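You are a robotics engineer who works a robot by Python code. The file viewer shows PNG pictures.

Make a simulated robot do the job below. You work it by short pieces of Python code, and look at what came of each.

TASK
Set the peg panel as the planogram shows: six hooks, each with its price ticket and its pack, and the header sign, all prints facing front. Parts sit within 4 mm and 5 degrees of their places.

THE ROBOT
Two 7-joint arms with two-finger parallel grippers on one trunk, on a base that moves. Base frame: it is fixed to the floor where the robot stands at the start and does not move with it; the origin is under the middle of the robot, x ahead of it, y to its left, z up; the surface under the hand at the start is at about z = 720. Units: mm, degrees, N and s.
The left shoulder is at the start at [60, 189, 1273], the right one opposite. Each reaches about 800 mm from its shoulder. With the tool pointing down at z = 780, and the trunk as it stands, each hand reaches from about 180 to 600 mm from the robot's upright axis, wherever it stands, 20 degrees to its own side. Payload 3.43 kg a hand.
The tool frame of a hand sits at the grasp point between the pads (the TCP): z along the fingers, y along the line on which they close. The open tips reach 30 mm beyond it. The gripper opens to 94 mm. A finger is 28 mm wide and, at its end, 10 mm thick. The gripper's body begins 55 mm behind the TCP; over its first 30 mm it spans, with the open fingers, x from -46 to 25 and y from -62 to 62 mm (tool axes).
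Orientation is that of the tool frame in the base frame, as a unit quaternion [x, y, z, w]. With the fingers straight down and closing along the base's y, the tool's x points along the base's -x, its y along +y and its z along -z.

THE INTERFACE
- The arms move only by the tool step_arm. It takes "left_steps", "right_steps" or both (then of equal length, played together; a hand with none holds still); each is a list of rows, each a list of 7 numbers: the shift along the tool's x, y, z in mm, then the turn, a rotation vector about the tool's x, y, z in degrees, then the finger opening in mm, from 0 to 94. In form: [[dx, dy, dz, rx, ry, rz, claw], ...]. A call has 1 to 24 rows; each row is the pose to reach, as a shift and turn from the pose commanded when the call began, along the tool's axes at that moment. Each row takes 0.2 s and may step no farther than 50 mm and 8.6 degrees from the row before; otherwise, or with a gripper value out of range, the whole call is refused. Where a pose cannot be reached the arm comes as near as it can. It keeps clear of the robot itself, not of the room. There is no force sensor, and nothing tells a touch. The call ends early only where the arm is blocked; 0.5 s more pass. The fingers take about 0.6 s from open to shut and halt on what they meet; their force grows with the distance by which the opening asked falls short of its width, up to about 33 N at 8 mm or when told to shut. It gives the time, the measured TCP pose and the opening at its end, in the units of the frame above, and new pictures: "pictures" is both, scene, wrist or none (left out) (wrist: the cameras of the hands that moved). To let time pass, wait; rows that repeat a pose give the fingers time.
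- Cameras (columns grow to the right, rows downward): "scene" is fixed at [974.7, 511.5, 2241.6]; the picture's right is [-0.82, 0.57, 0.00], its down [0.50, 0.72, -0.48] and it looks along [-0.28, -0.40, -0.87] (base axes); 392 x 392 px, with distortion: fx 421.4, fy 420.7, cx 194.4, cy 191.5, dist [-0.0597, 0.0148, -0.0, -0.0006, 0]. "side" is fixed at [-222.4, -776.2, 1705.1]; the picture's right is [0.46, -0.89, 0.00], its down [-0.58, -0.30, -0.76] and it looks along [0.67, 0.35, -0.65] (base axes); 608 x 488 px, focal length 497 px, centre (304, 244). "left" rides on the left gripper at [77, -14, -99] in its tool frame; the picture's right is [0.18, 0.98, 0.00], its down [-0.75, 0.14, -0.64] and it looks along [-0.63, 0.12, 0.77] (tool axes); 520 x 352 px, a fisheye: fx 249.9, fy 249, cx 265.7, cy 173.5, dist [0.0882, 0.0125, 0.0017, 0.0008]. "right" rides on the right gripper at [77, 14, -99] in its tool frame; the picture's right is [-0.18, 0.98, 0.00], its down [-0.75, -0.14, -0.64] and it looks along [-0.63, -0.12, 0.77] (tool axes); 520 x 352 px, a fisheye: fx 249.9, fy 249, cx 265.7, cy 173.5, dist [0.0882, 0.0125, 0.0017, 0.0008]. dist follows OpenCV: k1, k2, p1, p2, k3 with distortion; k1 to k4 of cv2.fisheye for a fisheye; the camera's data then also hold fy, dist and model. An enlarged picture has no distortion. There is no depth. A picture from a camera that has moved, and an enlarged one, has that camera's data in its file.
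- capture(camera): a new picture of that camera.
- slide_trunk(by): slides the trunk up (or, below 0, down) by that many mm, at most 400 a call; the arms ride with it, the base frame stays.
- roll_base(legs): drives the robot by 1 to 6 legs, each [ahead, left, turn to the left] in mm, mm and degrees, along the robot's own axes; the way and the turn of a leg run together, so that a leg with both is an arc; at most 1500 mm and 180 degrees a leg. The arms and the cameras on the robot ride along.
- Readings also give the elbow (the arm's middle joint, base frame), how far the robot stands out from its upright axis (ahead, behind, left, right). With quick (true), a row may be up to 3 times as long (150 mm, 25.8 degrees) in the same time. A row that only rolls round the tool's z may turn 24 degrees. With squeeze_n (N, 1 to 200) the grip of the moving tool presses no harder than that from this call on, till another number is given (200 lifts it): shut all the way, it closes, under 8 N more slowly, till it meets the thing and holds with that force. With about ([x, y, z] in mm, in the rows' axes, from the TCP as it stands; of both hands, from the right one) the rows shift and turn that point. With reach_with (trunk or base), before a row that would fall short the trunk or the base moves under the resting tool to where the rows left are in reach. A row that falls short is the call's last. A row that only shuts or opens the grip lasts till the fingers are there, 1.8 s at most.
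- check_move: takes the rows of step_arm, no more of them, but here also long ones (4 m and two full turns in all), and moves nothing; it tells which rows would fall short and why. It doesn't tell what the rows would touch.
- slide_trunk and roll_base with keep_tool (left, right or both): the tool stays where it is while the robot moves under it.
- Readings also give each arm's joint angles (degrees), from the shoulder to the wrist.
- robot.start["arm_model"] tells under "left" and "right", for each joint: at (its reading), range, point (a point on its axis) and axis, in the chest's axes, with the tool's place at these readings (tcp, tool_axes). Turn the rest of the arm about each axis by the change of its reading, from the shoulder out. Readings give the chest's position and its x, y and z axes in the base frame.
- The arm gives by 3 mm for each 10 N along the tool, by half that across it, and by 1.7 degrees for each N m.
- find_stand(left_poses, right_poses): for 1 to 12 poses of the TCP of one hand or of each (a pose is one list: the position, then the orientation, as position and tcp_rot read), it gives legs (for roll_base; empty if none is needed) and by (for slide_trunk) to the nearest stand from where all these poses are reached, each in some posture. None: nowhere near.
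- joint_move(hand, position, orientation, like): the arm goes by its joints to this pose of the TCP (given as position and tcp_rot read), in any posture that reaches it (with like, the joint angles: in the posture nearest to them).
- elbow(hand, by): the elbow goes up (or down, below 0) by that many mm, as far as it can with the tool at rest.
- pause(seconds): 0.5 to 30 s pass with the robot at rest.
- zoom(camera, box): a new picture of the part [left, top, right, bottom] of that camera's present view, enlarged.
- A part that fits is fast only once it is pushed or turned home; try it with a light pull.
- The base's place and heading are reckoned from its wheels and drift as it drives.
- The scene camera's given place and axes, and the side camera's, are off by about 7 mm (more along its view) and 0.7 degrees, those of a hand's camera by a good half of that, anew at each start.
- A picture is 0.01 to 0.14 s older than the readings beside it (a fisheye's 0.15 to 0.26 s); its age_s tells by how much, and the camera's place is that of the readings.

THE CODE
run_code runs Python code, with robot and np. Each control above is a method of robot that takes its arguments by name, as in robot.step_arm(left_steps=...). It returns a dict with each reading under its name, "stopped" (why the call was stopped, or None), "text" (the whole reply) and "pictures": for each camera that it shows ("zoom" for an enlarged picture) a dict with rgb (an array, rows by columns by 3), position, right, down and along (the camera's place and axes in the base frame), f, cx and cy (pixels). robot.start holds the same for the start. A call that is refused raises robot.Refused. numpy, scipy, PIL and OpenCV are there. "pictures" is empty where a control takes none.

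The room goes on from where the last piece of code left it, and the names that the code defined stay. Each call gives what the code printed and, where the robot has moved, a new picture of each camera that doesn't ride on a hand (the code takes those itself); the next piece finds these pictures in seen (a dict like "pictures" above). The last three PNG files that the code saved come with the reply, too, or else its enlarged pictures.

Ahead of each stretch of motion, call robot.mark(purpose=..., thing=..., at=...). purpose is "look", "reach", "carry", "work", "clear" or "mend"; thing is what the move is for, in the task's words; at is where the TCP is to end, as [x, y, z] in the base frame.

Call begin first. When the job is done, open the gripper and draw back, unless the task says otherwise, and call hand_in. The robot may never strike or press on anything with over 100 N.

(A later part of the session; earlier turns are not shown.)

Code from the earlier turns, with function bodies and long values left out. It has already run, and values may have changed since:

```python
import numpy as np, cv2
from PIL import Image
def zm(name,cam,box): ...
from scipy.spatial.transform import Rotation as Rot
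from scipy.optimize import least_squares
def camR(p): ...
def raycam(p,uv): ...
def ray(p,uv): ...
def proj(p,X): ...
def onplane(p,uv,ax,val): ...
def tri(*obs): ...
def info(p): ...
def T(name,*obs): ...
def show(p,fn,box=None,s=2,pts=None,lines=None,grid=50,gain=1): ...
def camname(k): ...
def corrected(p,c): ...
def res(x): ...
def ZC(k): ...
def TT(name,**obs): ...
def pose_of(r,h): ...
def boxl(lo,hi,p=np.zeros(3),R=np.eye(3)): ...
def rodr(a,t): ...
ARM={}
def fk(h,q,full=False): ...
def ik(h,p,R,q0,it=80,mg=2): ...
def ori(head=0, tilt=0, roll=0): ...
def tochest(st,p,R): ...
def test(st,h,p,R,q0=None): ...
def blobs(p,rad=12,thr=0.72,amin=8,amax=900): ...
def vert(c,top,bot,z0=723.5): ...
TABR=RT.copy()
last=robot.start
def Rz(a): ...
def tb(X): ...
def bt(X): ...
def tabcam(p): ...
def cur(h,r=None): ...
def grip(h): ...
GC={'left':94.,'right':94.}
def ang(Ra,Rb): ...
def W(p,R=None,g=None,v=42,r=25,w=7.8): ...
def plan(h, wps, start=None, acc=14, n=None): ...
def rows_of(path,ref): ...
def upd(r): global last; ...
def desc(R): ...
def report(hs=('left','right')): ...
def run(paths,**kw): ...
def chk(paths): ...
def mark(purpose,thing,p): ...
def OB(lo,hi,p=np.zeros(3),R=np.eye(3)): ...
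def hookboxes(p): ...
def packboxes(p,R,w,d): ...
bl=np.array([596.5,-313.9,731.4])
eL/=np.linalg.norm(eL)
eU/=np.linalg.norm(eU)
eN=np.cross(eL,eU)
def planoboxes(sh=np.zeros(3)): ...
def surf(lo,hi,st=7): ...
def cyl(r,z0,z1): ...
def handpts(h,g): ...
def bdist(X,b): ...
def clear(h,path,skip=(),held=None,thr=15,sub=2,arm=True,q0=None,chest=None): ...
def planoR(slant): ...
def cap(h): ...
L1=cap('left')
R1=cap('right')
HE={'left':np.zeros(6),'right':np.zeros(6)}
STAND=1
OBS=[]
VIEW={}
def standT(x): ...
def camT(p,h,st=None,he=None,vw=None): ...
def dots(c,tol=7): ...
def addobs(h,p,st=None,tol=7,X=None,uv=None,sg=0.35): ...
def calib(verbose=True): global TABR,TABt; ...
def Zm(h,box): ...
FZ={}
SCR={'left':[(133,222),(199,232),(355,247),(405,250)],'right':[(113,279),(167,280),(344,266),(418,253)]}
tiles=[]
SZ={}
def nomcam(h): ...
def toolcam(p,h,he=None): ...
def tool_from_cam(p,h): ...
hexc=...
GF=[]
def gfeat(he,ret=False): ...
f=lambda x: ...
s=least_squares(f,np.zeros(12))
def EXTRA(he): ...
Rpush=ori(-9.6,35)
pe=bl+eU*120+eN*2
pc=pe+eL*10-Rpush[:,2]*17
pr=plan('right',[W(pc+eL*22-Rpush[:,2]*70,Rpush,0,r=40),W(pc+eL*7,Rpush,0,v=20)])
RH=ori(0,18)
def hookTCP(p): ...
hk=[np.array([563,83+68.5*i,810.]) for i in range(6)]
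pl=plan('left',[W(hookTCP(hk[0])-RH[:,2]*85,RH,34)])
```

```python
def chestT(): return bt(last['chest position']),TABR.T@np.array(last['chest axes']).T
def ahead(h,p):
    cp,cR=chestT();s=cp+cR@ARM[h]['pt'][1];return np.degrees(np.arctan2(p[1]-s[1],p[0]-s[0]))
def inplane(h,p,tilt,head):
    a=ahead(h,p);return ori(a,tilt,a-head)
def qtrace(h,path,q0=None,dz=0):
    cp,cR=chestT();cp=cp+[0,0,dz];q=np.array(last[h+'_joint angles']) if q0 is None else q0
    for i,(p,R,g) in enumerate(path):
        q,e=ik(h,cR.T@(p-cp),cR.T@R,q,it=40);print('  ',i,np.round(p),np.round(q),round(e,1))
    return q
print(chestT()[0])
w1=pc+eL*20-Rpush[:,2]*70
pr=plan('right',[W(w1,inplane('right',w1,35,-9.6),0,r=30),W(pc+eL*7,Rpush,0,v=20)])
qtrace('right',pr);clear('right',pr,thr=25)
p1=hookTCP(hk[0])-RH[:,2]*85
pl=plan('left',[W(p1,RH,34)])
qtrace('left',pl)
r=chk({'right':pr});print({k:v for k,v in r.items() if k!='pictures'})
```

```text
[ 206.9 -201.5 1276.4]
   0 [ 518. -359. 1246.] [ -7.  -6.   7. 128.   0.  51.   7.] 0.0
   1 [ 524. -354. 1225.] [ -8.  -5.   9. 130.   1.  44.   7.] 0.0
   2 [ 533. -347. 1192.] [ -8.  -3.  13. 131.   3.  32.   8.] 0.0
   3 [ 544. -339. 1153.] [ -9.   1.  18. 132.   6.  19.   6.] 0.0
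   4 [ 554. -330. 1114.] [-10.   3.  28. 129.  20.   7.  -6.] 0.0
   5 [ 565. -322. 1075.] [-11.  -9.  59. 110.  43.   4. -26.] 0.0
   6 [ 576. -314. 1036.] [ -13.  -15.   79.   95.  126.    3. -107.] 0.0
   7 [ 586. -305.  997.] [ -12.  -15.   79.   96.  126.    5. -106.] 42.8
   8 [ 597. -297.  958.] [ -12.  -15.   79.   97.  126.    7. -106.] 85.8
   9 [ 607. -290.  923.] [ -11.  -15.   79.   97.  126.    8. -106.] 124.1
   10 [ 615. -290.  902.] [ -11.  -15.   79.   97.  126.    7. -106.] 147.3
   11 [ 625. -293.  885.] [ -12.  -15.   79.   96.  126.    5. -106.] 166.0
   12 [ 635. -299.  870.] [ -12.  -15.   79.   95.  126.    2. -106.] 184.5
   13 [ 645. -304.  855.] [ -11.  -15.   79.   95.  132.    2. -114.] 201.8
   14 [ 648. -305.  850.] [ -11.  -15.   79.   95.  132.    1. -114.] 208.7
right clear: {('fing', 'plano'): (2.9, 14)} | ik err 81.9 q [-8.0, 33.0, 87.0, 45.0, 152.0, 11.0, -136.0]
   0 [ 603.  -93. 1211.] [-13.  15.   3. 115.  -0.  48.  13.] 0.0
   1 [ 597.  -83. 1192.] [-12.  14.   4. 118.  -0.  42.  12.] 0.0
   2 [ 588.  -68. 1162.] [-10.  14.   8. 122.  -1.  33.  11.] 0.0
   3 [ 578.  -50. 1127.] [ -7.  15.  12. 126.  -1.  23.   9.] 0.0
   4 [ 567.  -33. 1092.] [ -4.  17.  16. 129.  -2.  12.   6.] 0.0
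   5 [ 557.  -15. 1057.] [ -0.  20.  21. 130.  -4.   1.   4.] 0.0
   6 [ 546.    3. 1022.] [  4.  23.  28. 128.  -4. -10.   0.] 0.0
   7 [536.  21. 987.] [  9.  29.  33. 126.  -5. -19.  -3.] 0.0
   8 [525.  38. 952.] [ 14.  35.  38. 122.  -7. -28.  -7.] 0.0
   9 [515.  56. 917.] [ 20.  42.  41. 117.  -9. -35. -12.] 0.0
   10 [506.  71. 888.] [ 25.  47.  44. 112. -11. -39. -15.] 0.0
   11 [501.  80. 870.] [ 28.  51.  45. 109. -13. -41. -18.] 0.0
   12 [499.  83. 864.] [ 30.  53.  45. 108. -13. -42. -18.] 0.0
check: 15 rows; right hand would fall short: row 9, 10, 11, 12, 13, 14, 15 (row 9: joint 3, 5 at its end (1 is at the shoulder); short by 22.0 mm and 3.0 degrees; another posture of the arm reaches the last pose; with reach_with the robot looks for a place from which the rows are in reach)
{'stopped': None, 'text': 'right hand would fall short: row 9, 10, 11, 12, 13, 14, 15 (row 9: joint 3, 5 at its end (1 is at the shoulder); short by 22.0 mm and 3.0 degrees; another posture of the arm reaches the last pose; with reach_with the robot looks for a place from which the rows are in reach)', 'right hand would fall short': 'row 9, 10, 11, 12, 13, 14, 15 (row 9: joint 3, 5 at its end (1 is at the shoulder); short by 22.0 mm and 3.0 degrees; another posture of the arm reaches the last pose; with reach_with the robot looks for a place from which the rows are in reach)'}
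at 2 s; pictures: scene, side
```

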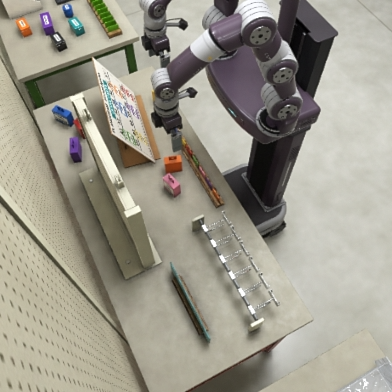

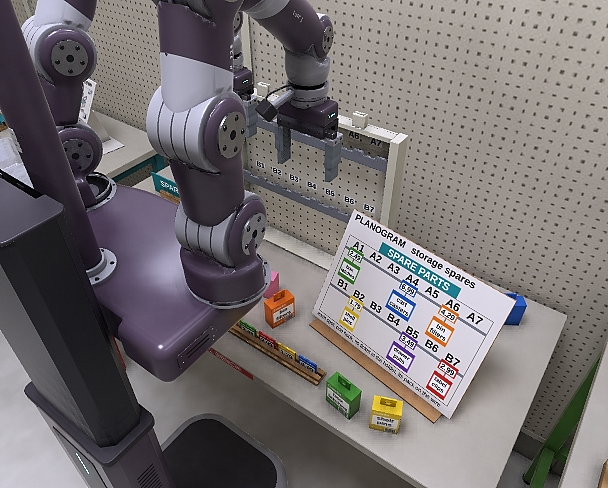

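```python
def wristpt(p,R): return p-205*R[:,2]
def armstate(h,path,q0=None,dz=0):
    # follow the wrist point only; give in-plane bend a, out-of-plane b, plane normal n
    cp,cR=chestT();cp=cp+[0,0,dz];q=np.array(last[h+'_joint angles'] if q0 is None else q0,float);lo,hi=ARM[h]['rng'].T;out=[]
    for p,R,g in path:
        w=cR.T@(wristpt(p,R)-cp)
        for k in range(30):
            _,_,pts,axs=fk(h,q,True);e=w-pts[5]
            if np.linalg.norm(e)<.1: break
            J=np.cross(axs[:4],pts[5]-pts[:4]).T;e*=min(1,40/np.linalg.norm(e))
            q[:4]=np.clip(q[:4]+np.degrees(J.T@np.linalg.solve(J@J.T+100*np.eye(3),e)),lo[:4]+2,hi[:4]-2)
        n=cR@axs[1];f=cR@(pts[5]-pts[4]);f/=np.linalg.norm(f);z=R[:,2]
        out.append((np.degrees(np.arctan2(np.cross(f,z)@n,f@z)),np.degrees(np.arcsin(z@n)),n))
    return out
def planar(h,path,i0=0,i1=None,a0=10,ramp=4,q0=None,dz=0,verbose=False):
    # rows i0..i1 may be changed
    i1=len(path)-1 if i1 is None else i1;st=armstate(h,path,q0,dz);a=np.array([s[0] for s in st])
    if verbose: print('a',np.round(a),'b',np.round([s[1] for s in st]))
    cr=[i for i in range(len(a)-1) if a[i]*a[i+1]<0]
    if not cr: return path
    w=np.zeros(len(a))
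    for c in cr:
        lo=c;hi=c+1
        while lo>0 and abs(a[lo-1])<a0: lo-=1
        while hi<len(a)-1 and abs(a[hi+1])<a0: hi+=1
        lo=max(lo,i0);hi=min(hi,i1-1);l2=max(lo-ramp,i0-1);h2=min(hi+ramp,i1)
        w=np.maximum(w,np.interp(np.arange(len(a)),[l2,lo,max(hi,lo+.01),max(h2,hi+.02)],[0,1,1,0]))
    w=w*w*(3-2*w);new=[]
    for (p,R,g),wi in zip(path,w):
        ha=np.radians(ahead(h,p));n=np.array([-np.sin(ha),np.cos(ha),0]);z=R[:,2];zp=z-n*(z@n);zp/=np.linalg.norm(zp)
        ax=np.cross(z,zp);s=np.linalg.norm(ax)
        new.append((p,Rot.from_rotvec(ax/max(s,1e-9)*np.arcsin(s)*wi).as_matrix()@R,g))
    return new
def resample(h,path,start=None):
    prev=start if start is not None else (*cur(h),GC[h]);out=[]
    for b in path:
        k=int(np.ceil(max(np.linalg.norm(b[0]-prev[0])/49,ang(prev[1],b[1])/8.4,1e-6)))
        for j in range(1,k+1):
            t=j/k;out.append((prev[0]*(1-t)+b[0]*t,prev[1]@Rot.from_rotvec(t*Rot.from_matrix(prev[1].T@b[1]).as_rotvec()).as_matrix(),prev[2]*(1-t)+b[2]*t))
        prev=b
    return out
pr=plan('right',[W(pc+eL*22-Rpush[:,2]*70,Rpush,0,r=40),W(pc+eL*8,Rpush,0,v=20)])
pr=resample('right',planar('right',pr,verbose=True))
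qtrace('right',pr);clear('right',pr,thr=25)
pl=resample('left',planar('left',plan('left',[W(p1,RH,34)],n=len(pr))))
r=chk({'right':pr,'left':pl})
```

```text
a [ 51.  44.  32.  19.   5.  -7. -18. -28. -35. -40. -42. -42. -42. -41. -41.] b [ -0.  -1.  -2.  -3.  -5.  -8. -10. -13. -16. -19. -20. -19. -19. -18. -17.]
   0 [ 518. -359. 1246.] [ -7.  -6.   7. 128.  -0.  51.   8.] 0.0
   1 [ 524. -354. 1225.] [ -9.  -5.   9. 130.  -1.  44.  10.] 0.0
   2 [ 533. -347. 1192.] [-10.  -3.  13. 131.  -2.  33.  13.] 0.0
   3 [ 544. -338. 1153.] [-11.   1.  18. 132.  -2.  19.  15.] 0.0
   4 [ 554. -330. 1114.] [-12.   6.  23. 131.  -0.   6.  16.] 0.0
   5 [ 565. -321. 1075.] [-13.  13.  28. 129.   0.  -6.  17.] 0.0
   6 [ 576. -312. 1036.] [-15.  19.  34. 124.   6. -17.  14.] 0.0
   7 [ 587. -304.  997.] [-19.  27.  38. 118.  15. -27.  11.] 0.0
   8 [ 597. -295.  958.] [-24.  36.  40. 111.  24. -36.   9.] 0.0
   9 [ 607. -289.  924.] [-28.  44.  41. 104.  30. -41.   8.] 0.0
   10 [ 616. -289.  903.] [-27.  49.  42.  99.  30. -43.   9.] 0.0
   11 [ 625. -292.  887.] [-26.  53.  41.  96.  29. -43.   8.] 0.0
   12 [ 635. -297.  871.] [-24.  56.  41.  92.  28. -43.   7.] 0.0
   13 [ 644. -302.  856.] [-22.  60.  40.  89.  27. -42.   6.] 0.0
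   14 [ 648. -304.  850.] [-22.  61.  39.  87.  27. -42.   6.] 0.0
right clear: {('fing', 'plano'): (3.7, 14)} | ik err 0.0 q [-22.0, 62.0, 38.0, 88.0, 26.0, -42.0, 6.0]
check: 15 rows; every row is in reach
at 2 s; pictures: scene, side
```

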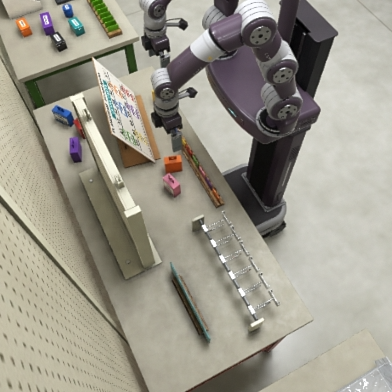

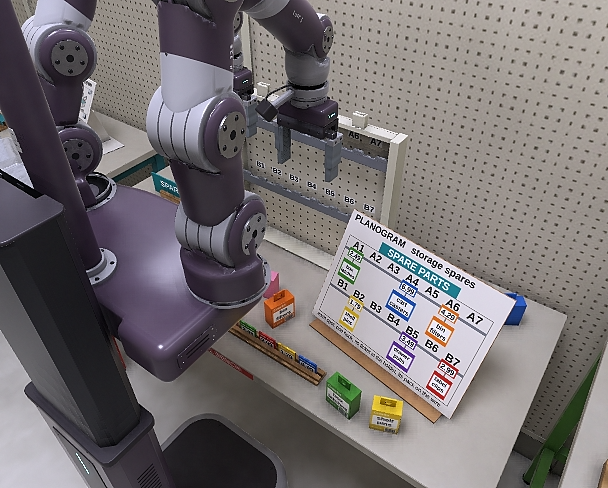

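```python
def meas(h,pic=None):
    p,R=pose_of(last,h)
    p2,R2=tool_from_cam(pic if pic is not None else cap(h),h)
    return (bt(p),TABR.T@R),(bt(p2),TABR.T@R2)
CMD={}
for h,pic in (('left',L1),('right',R1)):
    a,b=pose_of(last,h),tool_from_cam(pic,h);CMD[h]=((a[0]+b[0])/2,Rot.from_matrix(np.array([a[1],b[1]])).mean().as_matrix())
def cur(h): return bt(CMD[h][0]),TABR.T@CMD[h][1]
def mcur(h): p,R=pose_of(last,h);return bt(p),TABR.T@R
def rv(Ra,Rb): return np.round(np.degrees(Rot.from_matrix(Ra@Rb.T).as_rotvec()),2).tolist()
PIC={};ERR=[]
def status(hs):
    for h in hs:
        PIC[h]=cap(h);a,b=meas(h,PIC[h]);c=cur(h);ERR.append((h,c,a,b))
        print(h,'cmd',c[0],'| read',a[0]-c[0],rv(a[1],c[1]),'| cam',b[0]-c[0],rv(b[1],c[1]),'| grip',grip(h),'q',np.round(last[h+'_joint angles']).astype(int).tolist())
    print('t',last['t'],'chest',bt(last['chest position']))
def run(paths,**kw):
    N=max(len(p) for p in paths.values());paths={h:p+[p[-1]]*(N-len(p)) for h,p in paths.items()}
    nc=int(np.ceil(N/24));k=0
    for c in range(nc):
        m=int(np.ceil((N-k)/(nc-c)))
        a={h+'_steps':rows_of(p[k:k+m],cur(h)) for h,p in paths.items()}
        r=upd(robot.step_arm(**a,**kw));k+=m
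        for h,p in paths.items(): CMD[h]=(tb(p[k-1][0]),TABR@p[k-1][1]);GC[h]=p[k-1][2]
        bad=[h for h in paths if np.linalg.norm(mcur(h)[0]-cur(h)[0])>8]
        if r['stopped'] or bad: print('!!!',r['text']);status(paths);return False
    extra=[l for l in r['text'].split('\n') if l.split(':')[0] not in robot.start]
    if len(extra)>1: print(extra)
    status(paths);return True
pr=plan('right',[W(pc+eL*22-Rpush[:,2]*70,Rpush,0,r=40),W(pc+eL*9,Rpush,0,v=20)])
pr=resample('right',planar('right',pr))
pl=resample('left',planar('left',plan('left',[W(p1,RH,34)],n=len(pr))))
mark('reach','planogram (it stands in front of spot B7)',pr[-1][0])
run({'right':pr,'left':pl})
show(PIC['left'],'a.png');show(PIC['right'],'b.png')
```

```text
["left joints allow a turn about the tool's z of: [150.0, -190.0]", "right joints allow a turn about the tool's z of: [170.0, -180.0]"]
right cmd [ 648.6 -303.4  849.6] | read [ 1.5 -1.7 -1.4] [0.08, 0.04, 0.1] | cam [ 2.3 -1.9 -1.3] [0.13, 0.08, 0.14] | grip 0.0 q [-22, 62, 37, 88, 26, -42, 6]
left cmd [498.7  83.  863.8] | read [ 0.6 -0.3  1.4] [0.22, 0.01, 0.11] | cam [ 0.4 -0.6  0.2] [0.2, 0.13, 0.18] | grip 34.0 q [30, 55, 42, 110, -13, -44, -19]
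t 6.3 chest [ 208.7 -203.  1278. ]
at 6 s; pictures: scene, side, a.png, b.png
```

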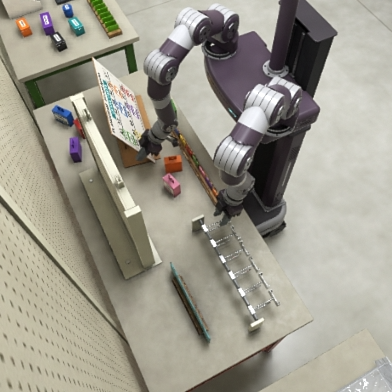

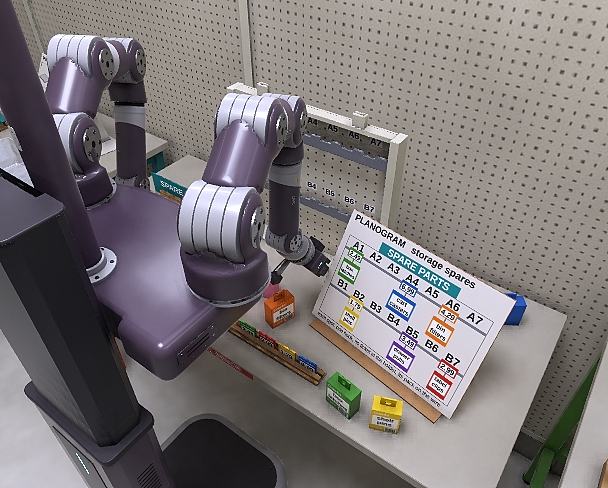

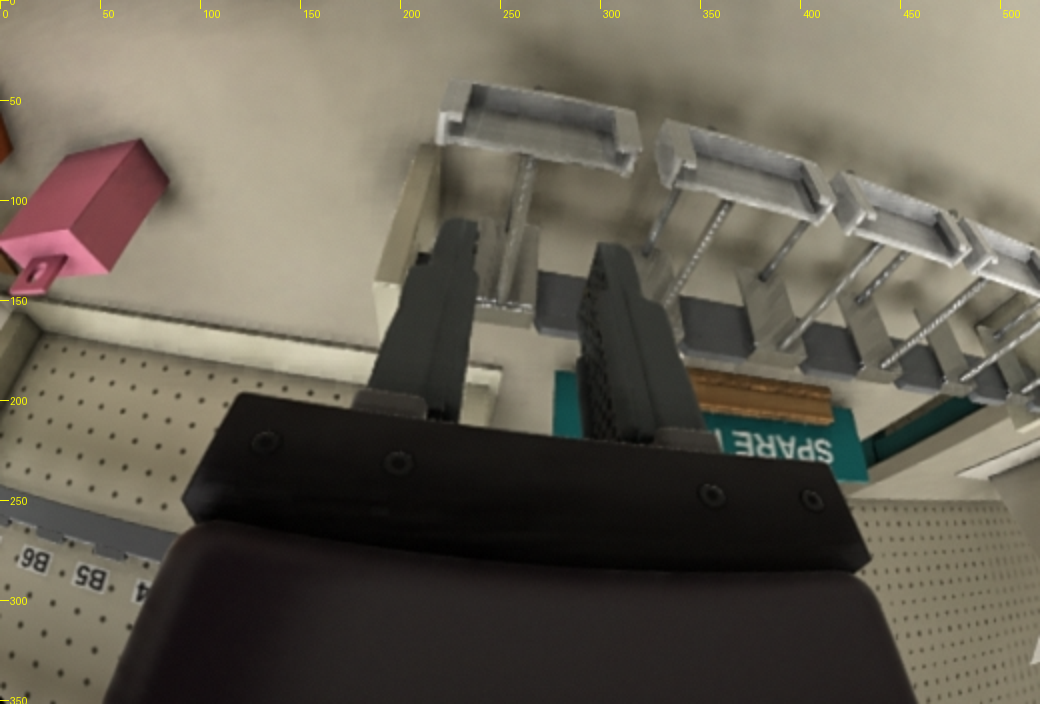

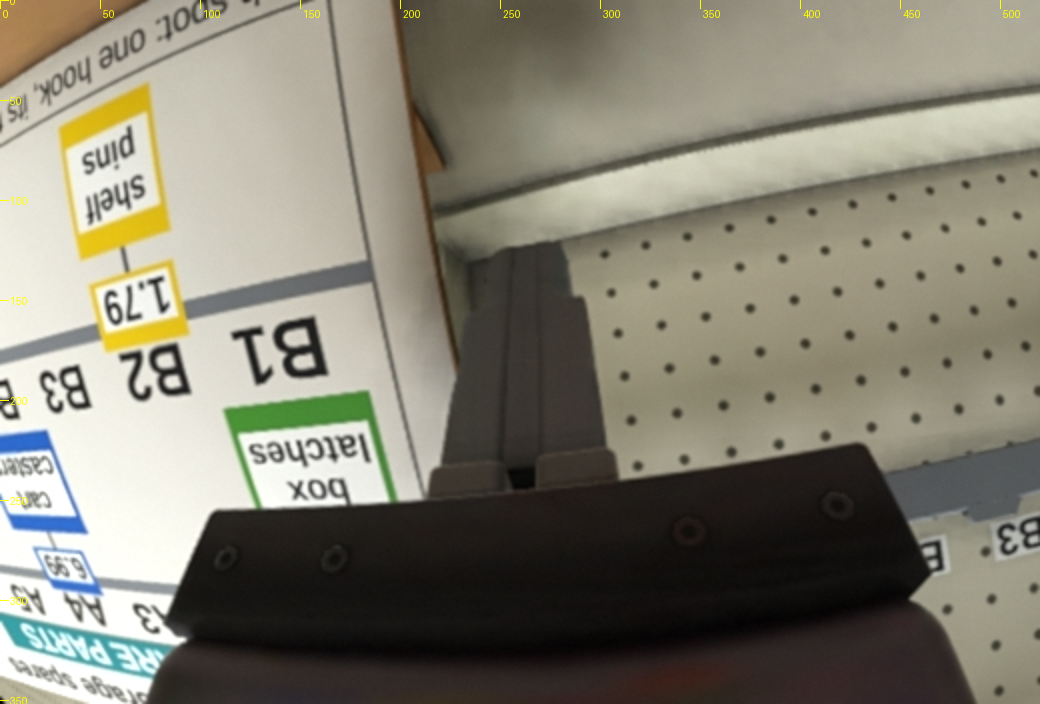

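```python
for h,b in (('right',[295,95,415,240]),('right',[400,70,519,225]),('left',[0,160,120,265]),('left',[80,165,190,215])):
    print(addobs(h,Zm(h,b)))
calib()
zr=Zm('right',[180,80,320,220]);cr=camT(zr,'right',vw=VIEW[OBS[-3]['key']])
show(cr,'a.png',s=1.6,lines=[[bl,bl+eU*298],[bl+eN*4,bl+eN*4+eU*298]],gain=1.3)
def toolnow(h,pic=None):
    # tool pose in the table frame from the camera's fitted view
    pic=PIC[h] if pic is None else pic;key=(h,STAND,tuple(np.round(pic['position'],1)));vw=VIEW.get(key,np.zeros(6))
    c=camT(pic,h,vw=vw);t=toolcam(pic,h);R=camR(c)@camR(t).T;return c['position']-R@t['position'],R
for h in ('left','right'):
    p,R=toolnow(h);print(h,p,rv(R,cur(h)[1]),p-cur(h)[0])
p,R=toolnow('right');print('gap',(p+R[:,2]*17-bl)@eL-10)
SB0=Zm('side',[300,190,400,270]);SB1=Zm('side',[290,290,390,370])
```

```text
33
31
61
15
left [0.35, 2.17, -2.26, 0.12, -0.2, 0.04] +- [0.11, 0.48, 0.77, 0.07, 0.05, 0.04]
right [-0.97, -3.57, 6.56, 0.19, 0.07, -0.14] +- [0.1, 0.47, 0.74, 0.07, 0.05, 0.04]
stand 0 [2.4, -0.15, -0.84, -0.2, -0.24, -0.12] +- [0.69, 0.61, 0.7, 0.04, 0.06, 0.07]
stand 1 [-1.24, 6.99, -1.45, -0.25, -0.27, 0.21] +- [0.58, 0.29, 0.63, 0.03, 0.06, 0.05]
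left 0 [-0.11, 0.24, -0.6, -0.05, 0.06, 0.05] [(94, 0.09)]
right 0 [0.11, -0.24, 0.22, -0.09, -0.09, -0.07] [(25, 0.11), (10, 0.22)]
left 1 [0.55, -0.98, -1.11, 0.06, 0.05, 0.04] [(82, 0.18), (52, 0.18), (31, 0.15)]
right 1 [0.25, -1.81, 0.73, 0.1, 0.03, -0.17] [(25, 0.08), (73, 0.14)]
right 1 [-0.72, 1.74, 0.94, -0.12, -0.09, 0.05] [(33, 0.19), (31, 0.14)]
left 1 [-0.08, 1.05, -0.16, -0.18, -0.02, 0.09] [(61, 0.13), (15, 0.13)]
left [497.9  85.7 863. ] [0.01, 0.11, 0.27] [0.3 0.4 0.1]
right [ 649.2 -301.1  847.5] [0.0, -0.01, 0.19] [ 1.7 -0.1 -0.1]
gap 11.439448016510184
at 6 s; pictures: a.png
```

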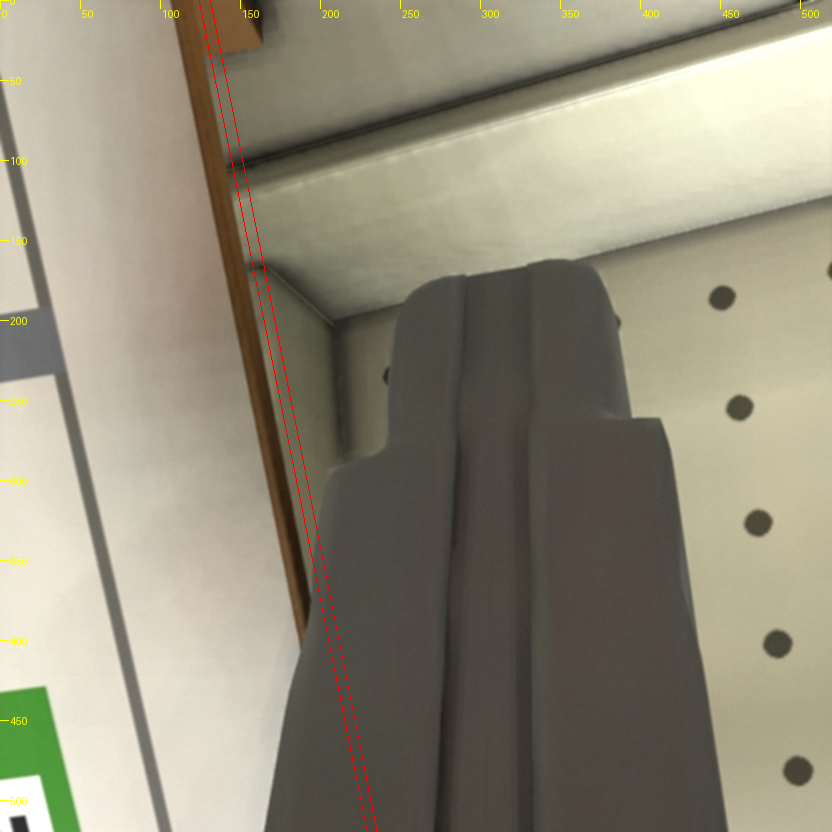

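```python
def flow(a,b,box):
    x0,y0,x1,y1=box;A=cv2.cvtColor(a['rgb'],cv2.COLOR_RGB2GRAY).astype(np.float32);B=cv2.cvtColor(b['rgb'],cv2.COLOR_RGB2GRAY).astype(np.float32)
    r=cv2.matchTemplate(B,A[y0:y1,x0:x1],cv2.TM_CCOEFF_NORMED);_,m,_,l=cv2.minMaxLoc(r);return l[0]-x0,l[1]-y0,round(m,2)
p,R=cur('right');tgt=p-eL*17
mark('work','planogram (slide it aside)',tgt)
run({'right':plan('right',[W(tgt,v=6)])})
SB2=Zm('side',[300,190,400,270]);SB3=Zm('side',[290,290,390,370])
print(flow(SB0,SB2,(340,150,520,260)),flow(SB1,SB3,(110,190,260,290)))
zr=Zm('right',[180,80,320,220]);show(camT(zr,'right'),'a.png',s=1.6,lines=[[bl,bl+eU*298],[bl+eN*4,bl+eN*4+eU*298]],gain=1.3)
```

```text
right cmd [ 644.7 -317.8  847.7] | read [ 1.4 -1.4  0.3] [0.3, 0.15, 0.16] | cam [ 1.6 -1.4 -0.4] [0.23, 0.02, 0.18] | grip 0.0 q [-19, 62, 38, 90, 23, -44, 7]
t 7.5 chest [ 208.8 -201.5 1277.4]
(7, 4, 0.95) (6, 4, 0.96)
at 8 s; pictures: scene, side, a.png
```

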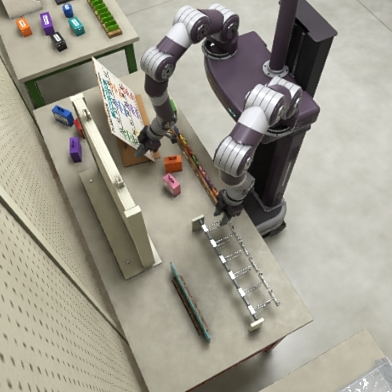

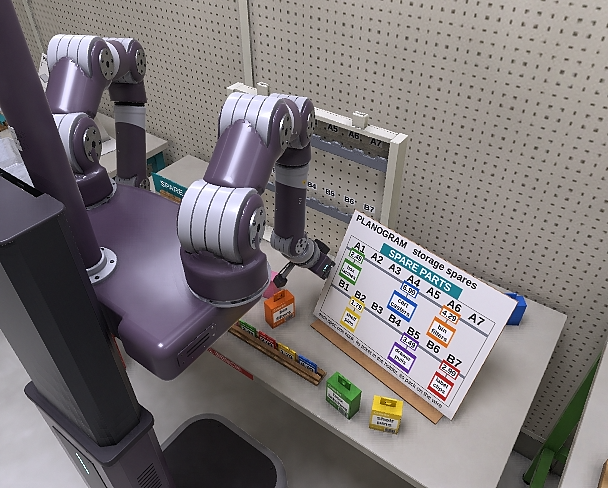

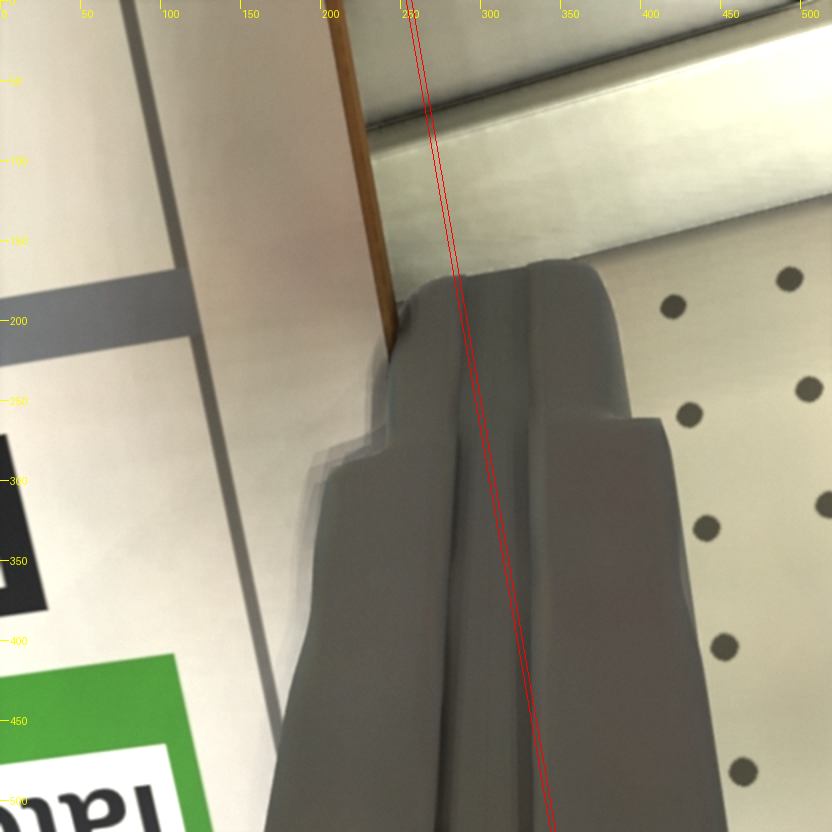

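```python
def vcam(h,p):
    return camT(p,h,vw=VIEW.get((h,STAND,tuple(np.round(p['position'],1)))))
def hooklines(p,R=np.eye(3)):
    L=boxl((0,-15,-53),(3,15,0),p,R)[:2]+[np.array(l,float)@R.T+p for l in ([(0,-15,0),(12,-15,0),(12,15,0),(0,15,0)],[(0,-15,0),(0,-15,-53)],[(0,15,0),(0,15,-53)],[(0,0,-4),(-80,0,-4.7)],[(0,0,-48),(-64,0,-50),(-76,0,-44)])]
    return L+boxl((-91,-28,-17),(-80.5,28,5.5),p,R)
print(addobs('left',Zm('left',[0,160,120,265])),addobs('right',Zm('right',[295,95,415,240])))
calib(False)
zh=Zm('left',[195,30,345,180]);zh2=Zm('left',[315,50,465,200])
ln=sum([hooklines(p) for p in hk[:4]],[])
show(vcam('left',zh),'a.png',lines=ln,gain=1.3);show(vcam('left',zh2),'b.png',lines=ln,gain=1.3)
```

```text
61 35
at 8 s; pictures: a.png, b.png
```

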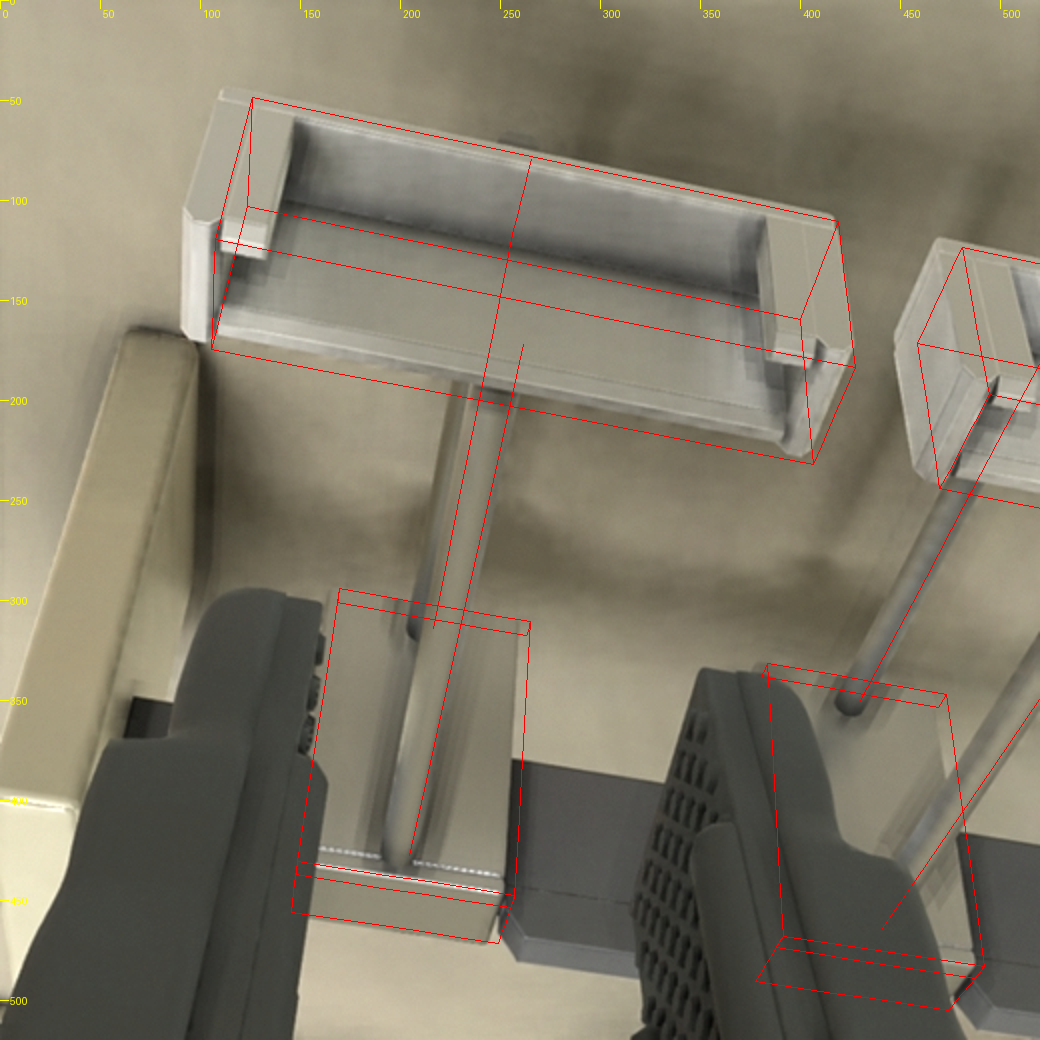

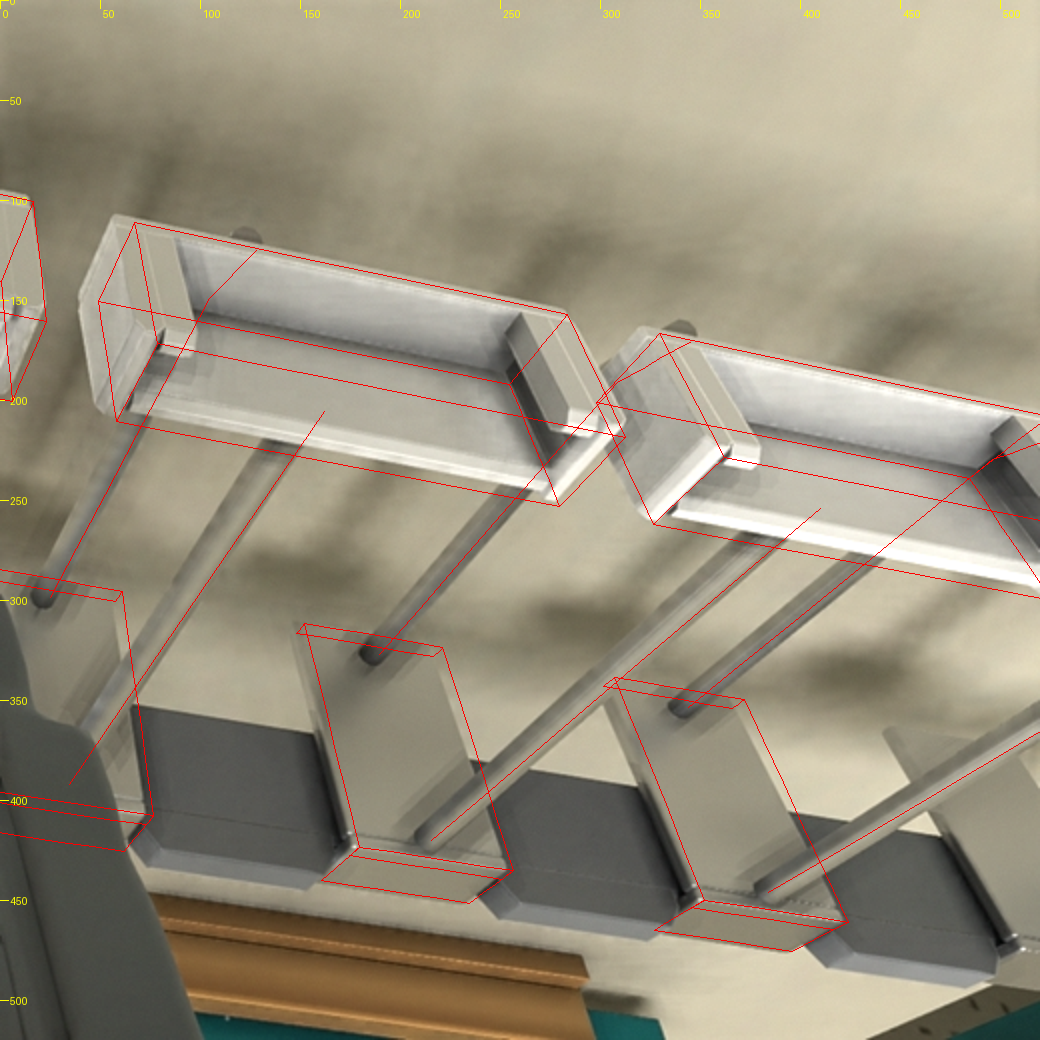

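```python
def sync(h):
    p,R=toolnow(h);print('sync',h,p-cur(h)[0],rv(R,cur(h)[1]));CMD[h]=(tb(p),TABR@R)
sync('left');sync('right')
hk=[np.array([562.7,81.7+68.6*i,810.]) for i in range(6)]
p,R=cur('right');tgt=p-eL*86
pr=plan('right',[W(tgt,v=11)],acc=5)
g=hookTCP(hk[0])
pl=plan('left',[W(g,RH,22,v=18)],n=len(pr)-1);pl.append((g,RH,0))
clear('left',pl,skip=(),thr=14);clear('right',pr,skip=('plano',),thr=25)
mark('work','planogram (slide it aside)',tgt)
run({'right':pr,'left':pl})
r=upd(robot.pause(seconds=0.5)) if grip('left')>8 else None
print(grip('left'))
show(cap('left'),'a.png',gain=1.3)
```

```text
sync left [ 0.4 -0.2 -0.1] [0.03, 0.13, 0.23]
sync right [2.1 0.7 0.7] [0.1, -0.12, 0.34]
left clear: {('fing', 'hook0'): (-1.0, 9), ('fing', 'rack'): (10.0, 8), ('body', 'hook0'): (11.6, 8), ('body', 'hook1'): (11.6, 8)} | ik err 0.0 q [26.0, 72.0, 38.0, 93.0, -12.0, -40.0, -15.0]
right clear: {} | ik err 0.0 q [-2.0, 60.0, 42.0, 92.0, 8.0, -50.0, 4.0]
["left joints allow a turn about the tool's z of: [160.0, -180.0]", "right joints allow a turn about the tool's z of: [170.0, -170.0]"]
right cmd [ 632.9 -401.2  848.5] | read [-2.  -2.2 -1. ] [0.2, 0.27, -0.18] | cam [-0.4 -2.  -0.6] [0.07, 0.16, -0.16] | grip 0.0 q [-1, 60, 43, 92, 8, -50, 4]
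left cmd [524.7  81.7 783. ] | read [ 0.6 -0.8  0.9] [-0.06, -0.13, -0.24] | cam [2.1 0.2 2.6] [0.06, -0.26, -0.24] | grip 8.4 q [26, 71, 39, 92, -13, -40, -15]
t 9.8 chest [ 208.6 -200.5 1278.2]
8.4
at 10 s; pictures: scene, side, a.png
```

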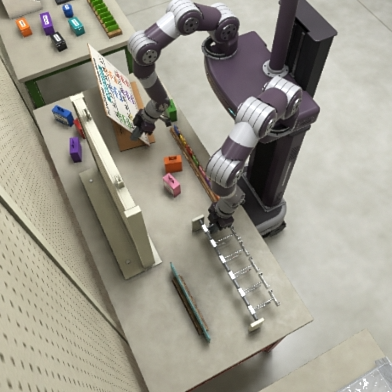

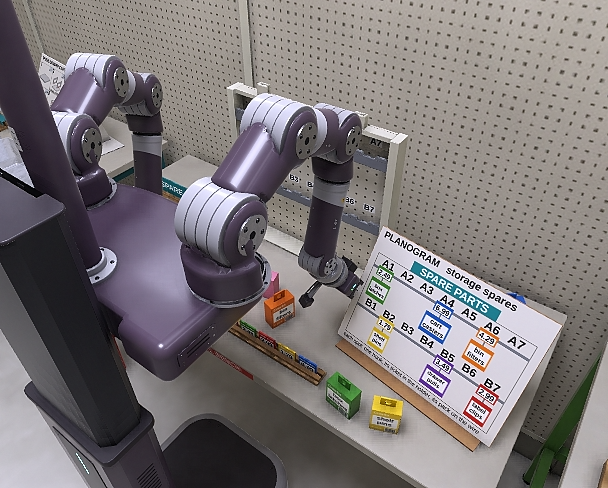

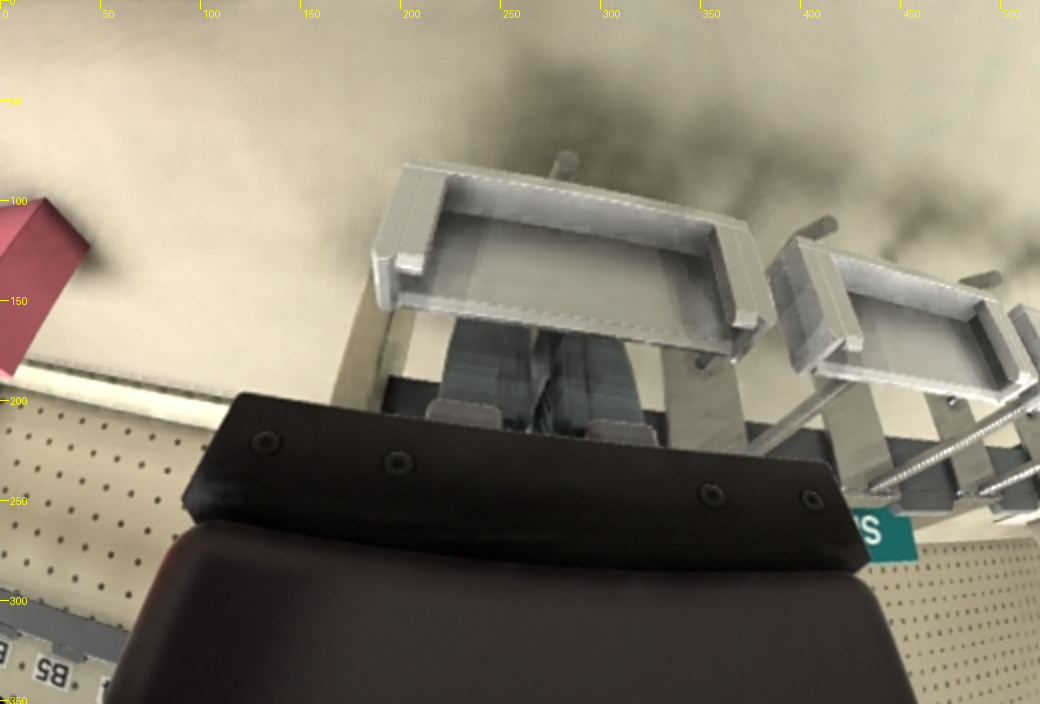

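```python
print(last['text'])
za=Zm('left',[200,120,340,240]);zb=Zm('left',[175,65,395,225]);zc=Zm('scene',[190,180,256,246])
show(za,'a.png',gain=2);show(vcam('left',zb),'b.png',lines=hooklines(hk[0]),gain=1.3);show(zc,'c.png',s=2.5,gain=1.3)
```

```text
t: 10.3
left_position: [530.7, 11.1, 780.3]
left_tcp_rot: [0.069, 0.985, -0.014, 0.159]
left_grip_width: 8.4
left_joint angles: [25.7, 71.0, 38.9, 92.6, -12.7, -39.9, -14.7]
left_elbow: [535.5, 44.0, 1242.5]
right_position: [568.2, -483.0, 846.5]
right_tcp_rot: [0.144, 0.943, -0.044, 0.297]
right_grip_width: 0.0
right_joint angles: [-1.1, 59.7, 42.7, 92.4, 7.7, -49.7, 3.5]
right_elbow: [489.9, -452.2, 1287.3]
trunk travel left (down, up): [-845.0, 145.0]
robot x, y, heading: [176.7, -223.8, -8.3]
stands out: [456.0, 262.0, 379.0, 259.0]
chest position: [176.6, -221.4, 1274.5]
chest axes: [[0.99, -0.1411, -0.0014], [0.1411, 0.99, -0.0002], [0.0014, 0.0, 1.0]]
at 10 s; pictures: a.png, b.png, c.png
```

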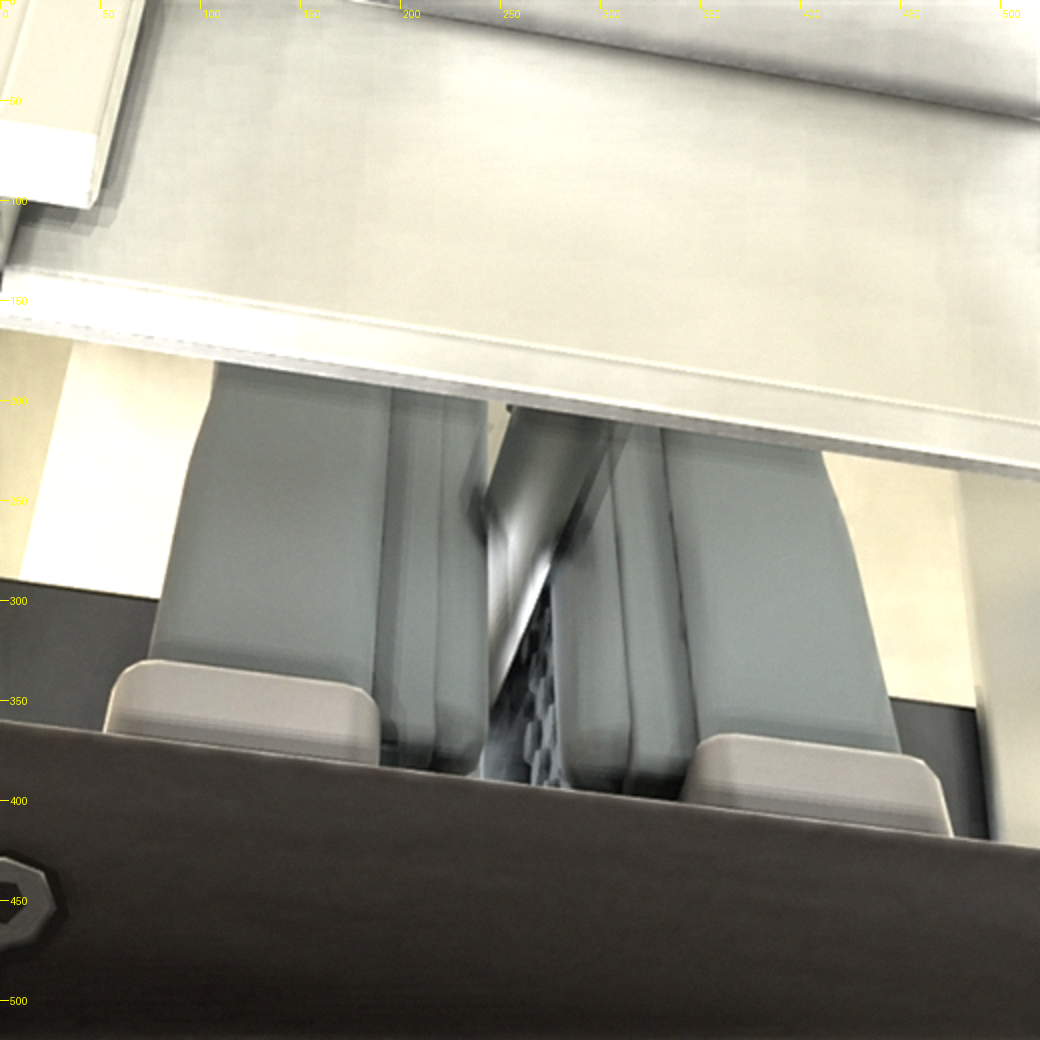

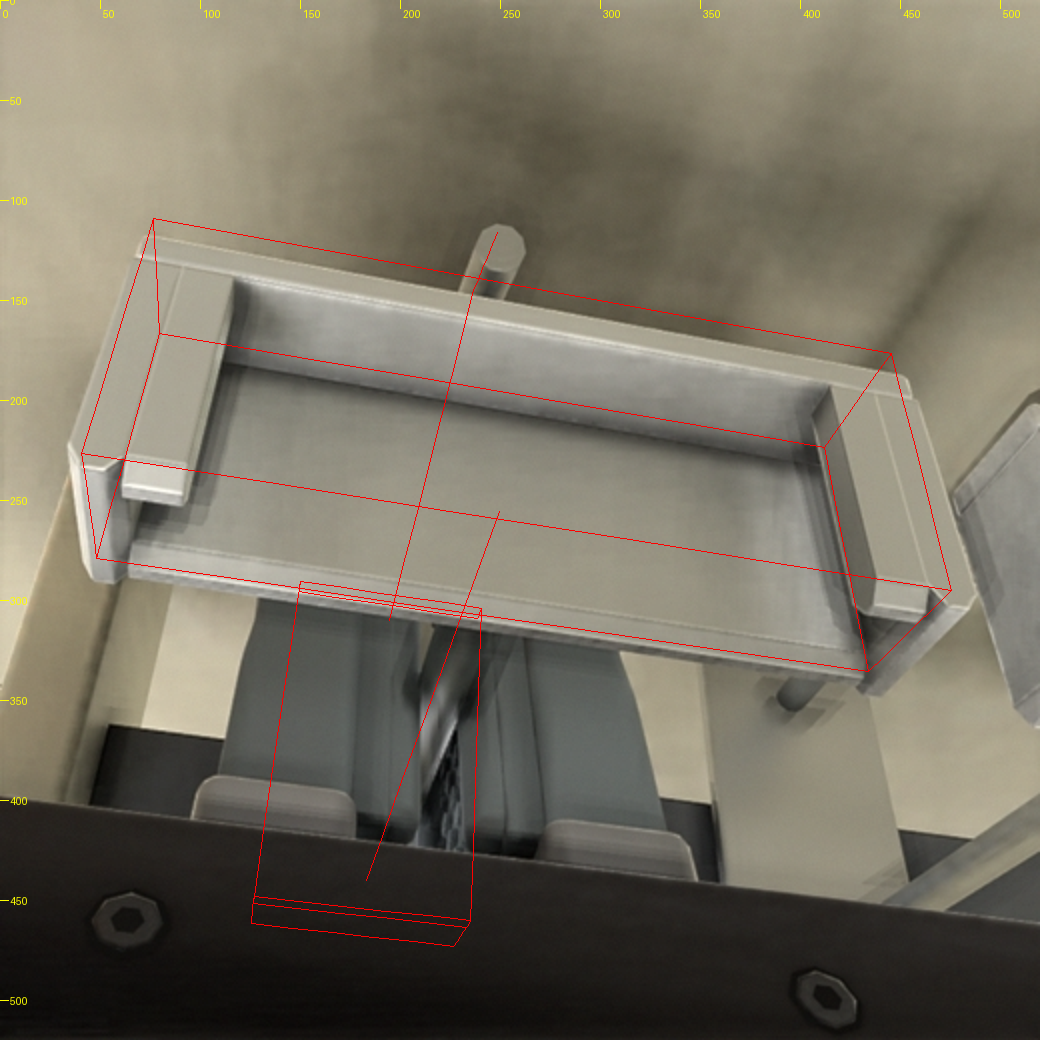

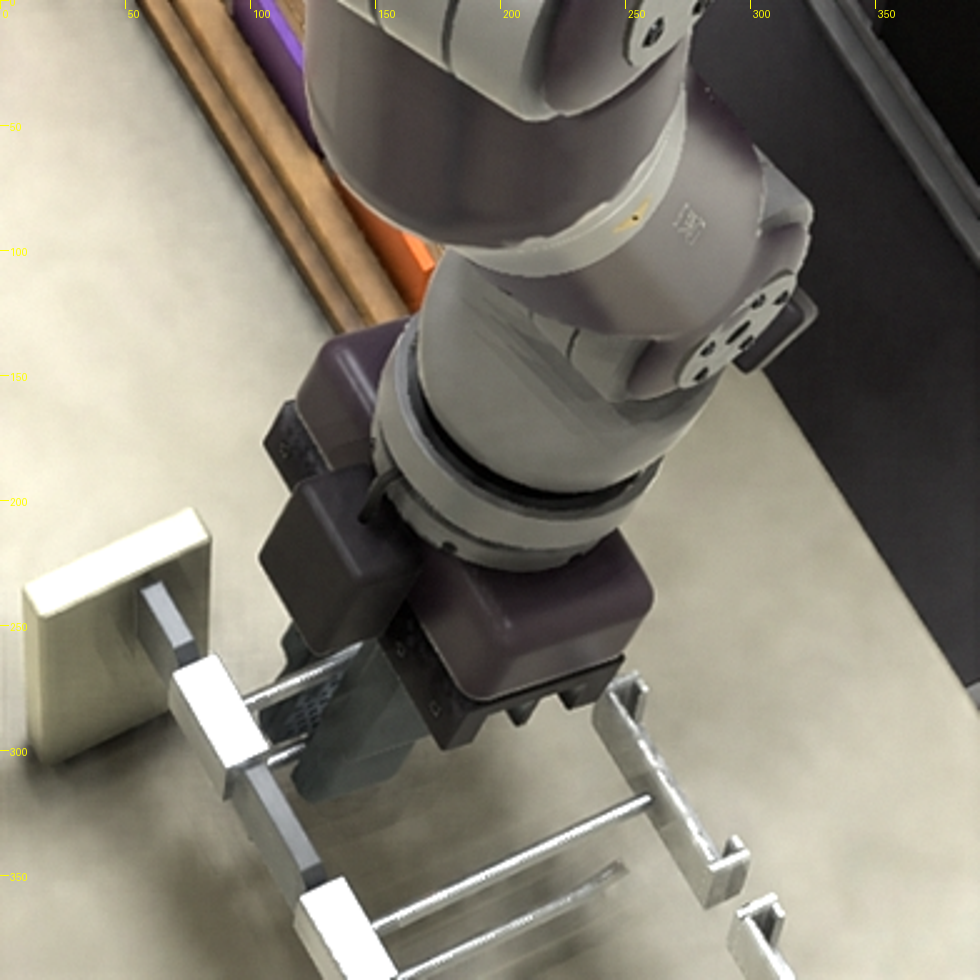

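```python
SV=np.array([.9,.9,.9,.09,.09,.09])
PIC['left']=cap('left')
print(addobs('left',Zm('left',[0,190,100,320])),addobs('right',Zm('right',[295,95,415,240])),addobs('right',Zm('right',[400,70,519,225])))
calib()
pg,Rg=toolnow('left');print(pg,rv(Rg,RH),cur('left')[0],rv(cur('left')[1],RH))
print(toolnow('left',zh)[0],rv(toolnow('left',zh)[1],RH))
A,B=vcam('left',zh),vcam('left',zb)
for n,a,b in (('lipR bot',(147.5,59),(117,139)),('lipL bot',(383,108),(414.5,193)),('floorR',(111.5,44.5),(70,118.5)),('floorL',(417.5,107),(454,188.5)),('wallR top',(91.5,103.5),(34,221.5)),('wallL top',(427.5,173.5),(488,295)),('lipR top in',(132.5,129.5),(91.5,252.5)),('lipL top in',(383,179.5),(436,304)),('back R',(97,170),(47,289)),('back L',(401,228),(437,347))):
    print(n,*tri((A,a),(B,b)))
show(A,'a.png',box=(70,30,270,200),s=5,grid=20,gain=1.4);show(B,'b.png',box=(20,105,270,315),s=4.5,grid=20,gain=1.4)
```

```text
48 29 40
left [0.27, 2.09, -2.74, 0.2, -0.16, 0.07] +- [0.11, 0.5, 0.93, 0.08, 0.05, 0.04]
right [-0.96, -3.69, 6.16, 0.28, 0.08, -0.15] +- [0.11, 0.48, 0.89, 0.08, 0.05, 0.04]
stand 0 [1.46, 0.31, -1.75, -0.11, -0.14, -0.11] +- [0.99, 0.92, 0.84, 0.04, 0.07, 0.08]
stand 1 [-1.61, 6.41, -1.97, -0.12, -0.16, 0.23] +- [0.74, 0.38, 0.73, 0.03, 0.07, 0.05]
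left 1 [1.21, -2.31, -1.45, 0.15, 0.07, 0.05] [(82, 0.18), (52, 0.18), (31, 0.14)]
right 1 [1.13, -3.49, 0.17, 0.21, 0.06, -0.16] [(25, 0.07), (73, 0.13)]
right 1 [-0.94, 1.47, 0.76, -0.04, -0.04, -0.02] [(33, 0.13), (31, 0.14)]
left 1 [0.0, 0.72, -0.11, -0.11, -0.04, 0.07] [(61, 0.08), (15, 0.15)]
left 1 [-0.34, 0.55, 0.19, -0.1, -0.06, 0.04] [(61, 0.07)]
right 1 [0.42, 2.74, 0.94, -0.08, -0.09, 0.05] [(35, 0.07)]
left 1 [-0.23, 0.02, -1.34, -0.15, 0.12, -0.03] [(48, 0.04)]
right 1 [-1.25, 0.3, 1.65, -0.01, -0.03, -0.03] [(29, 0.09), (40, 0.05)]
[527.1  81.3 783.4] [-0.21, -0.23, -0.3] [525.3  81.3 782.5] [-0.13, -0.07, -0.06]
[498.4  85.7 863. ] [0.06, 0.13, 0.23]
lipR bot [471.3  59.5 796.1] [0.2 0.2]
lipL bot [471.4 103.4 795.9] [0.1 0.1]
floorR [471.8  52.5 793. ] [0.1 0.1]
floorL [471.5 110.3 793.1] [0.2 0.2]
wallR top [471.   52.3 813.4] [0.2 0.2]
wallL top [471.5 111.  813.1] [0. 0.]
lipR top in [473.   59.4 815.1] [0.1 0.1]
lipL top in [472.4 103.4 815.6] [0.4 0.4]
back R [481.9  53.5 815.3] [0. 0.]
back L [482.2 109.7 815.1] [0.2 0.2]
at 10 s; pictures: a.png, b.png
```

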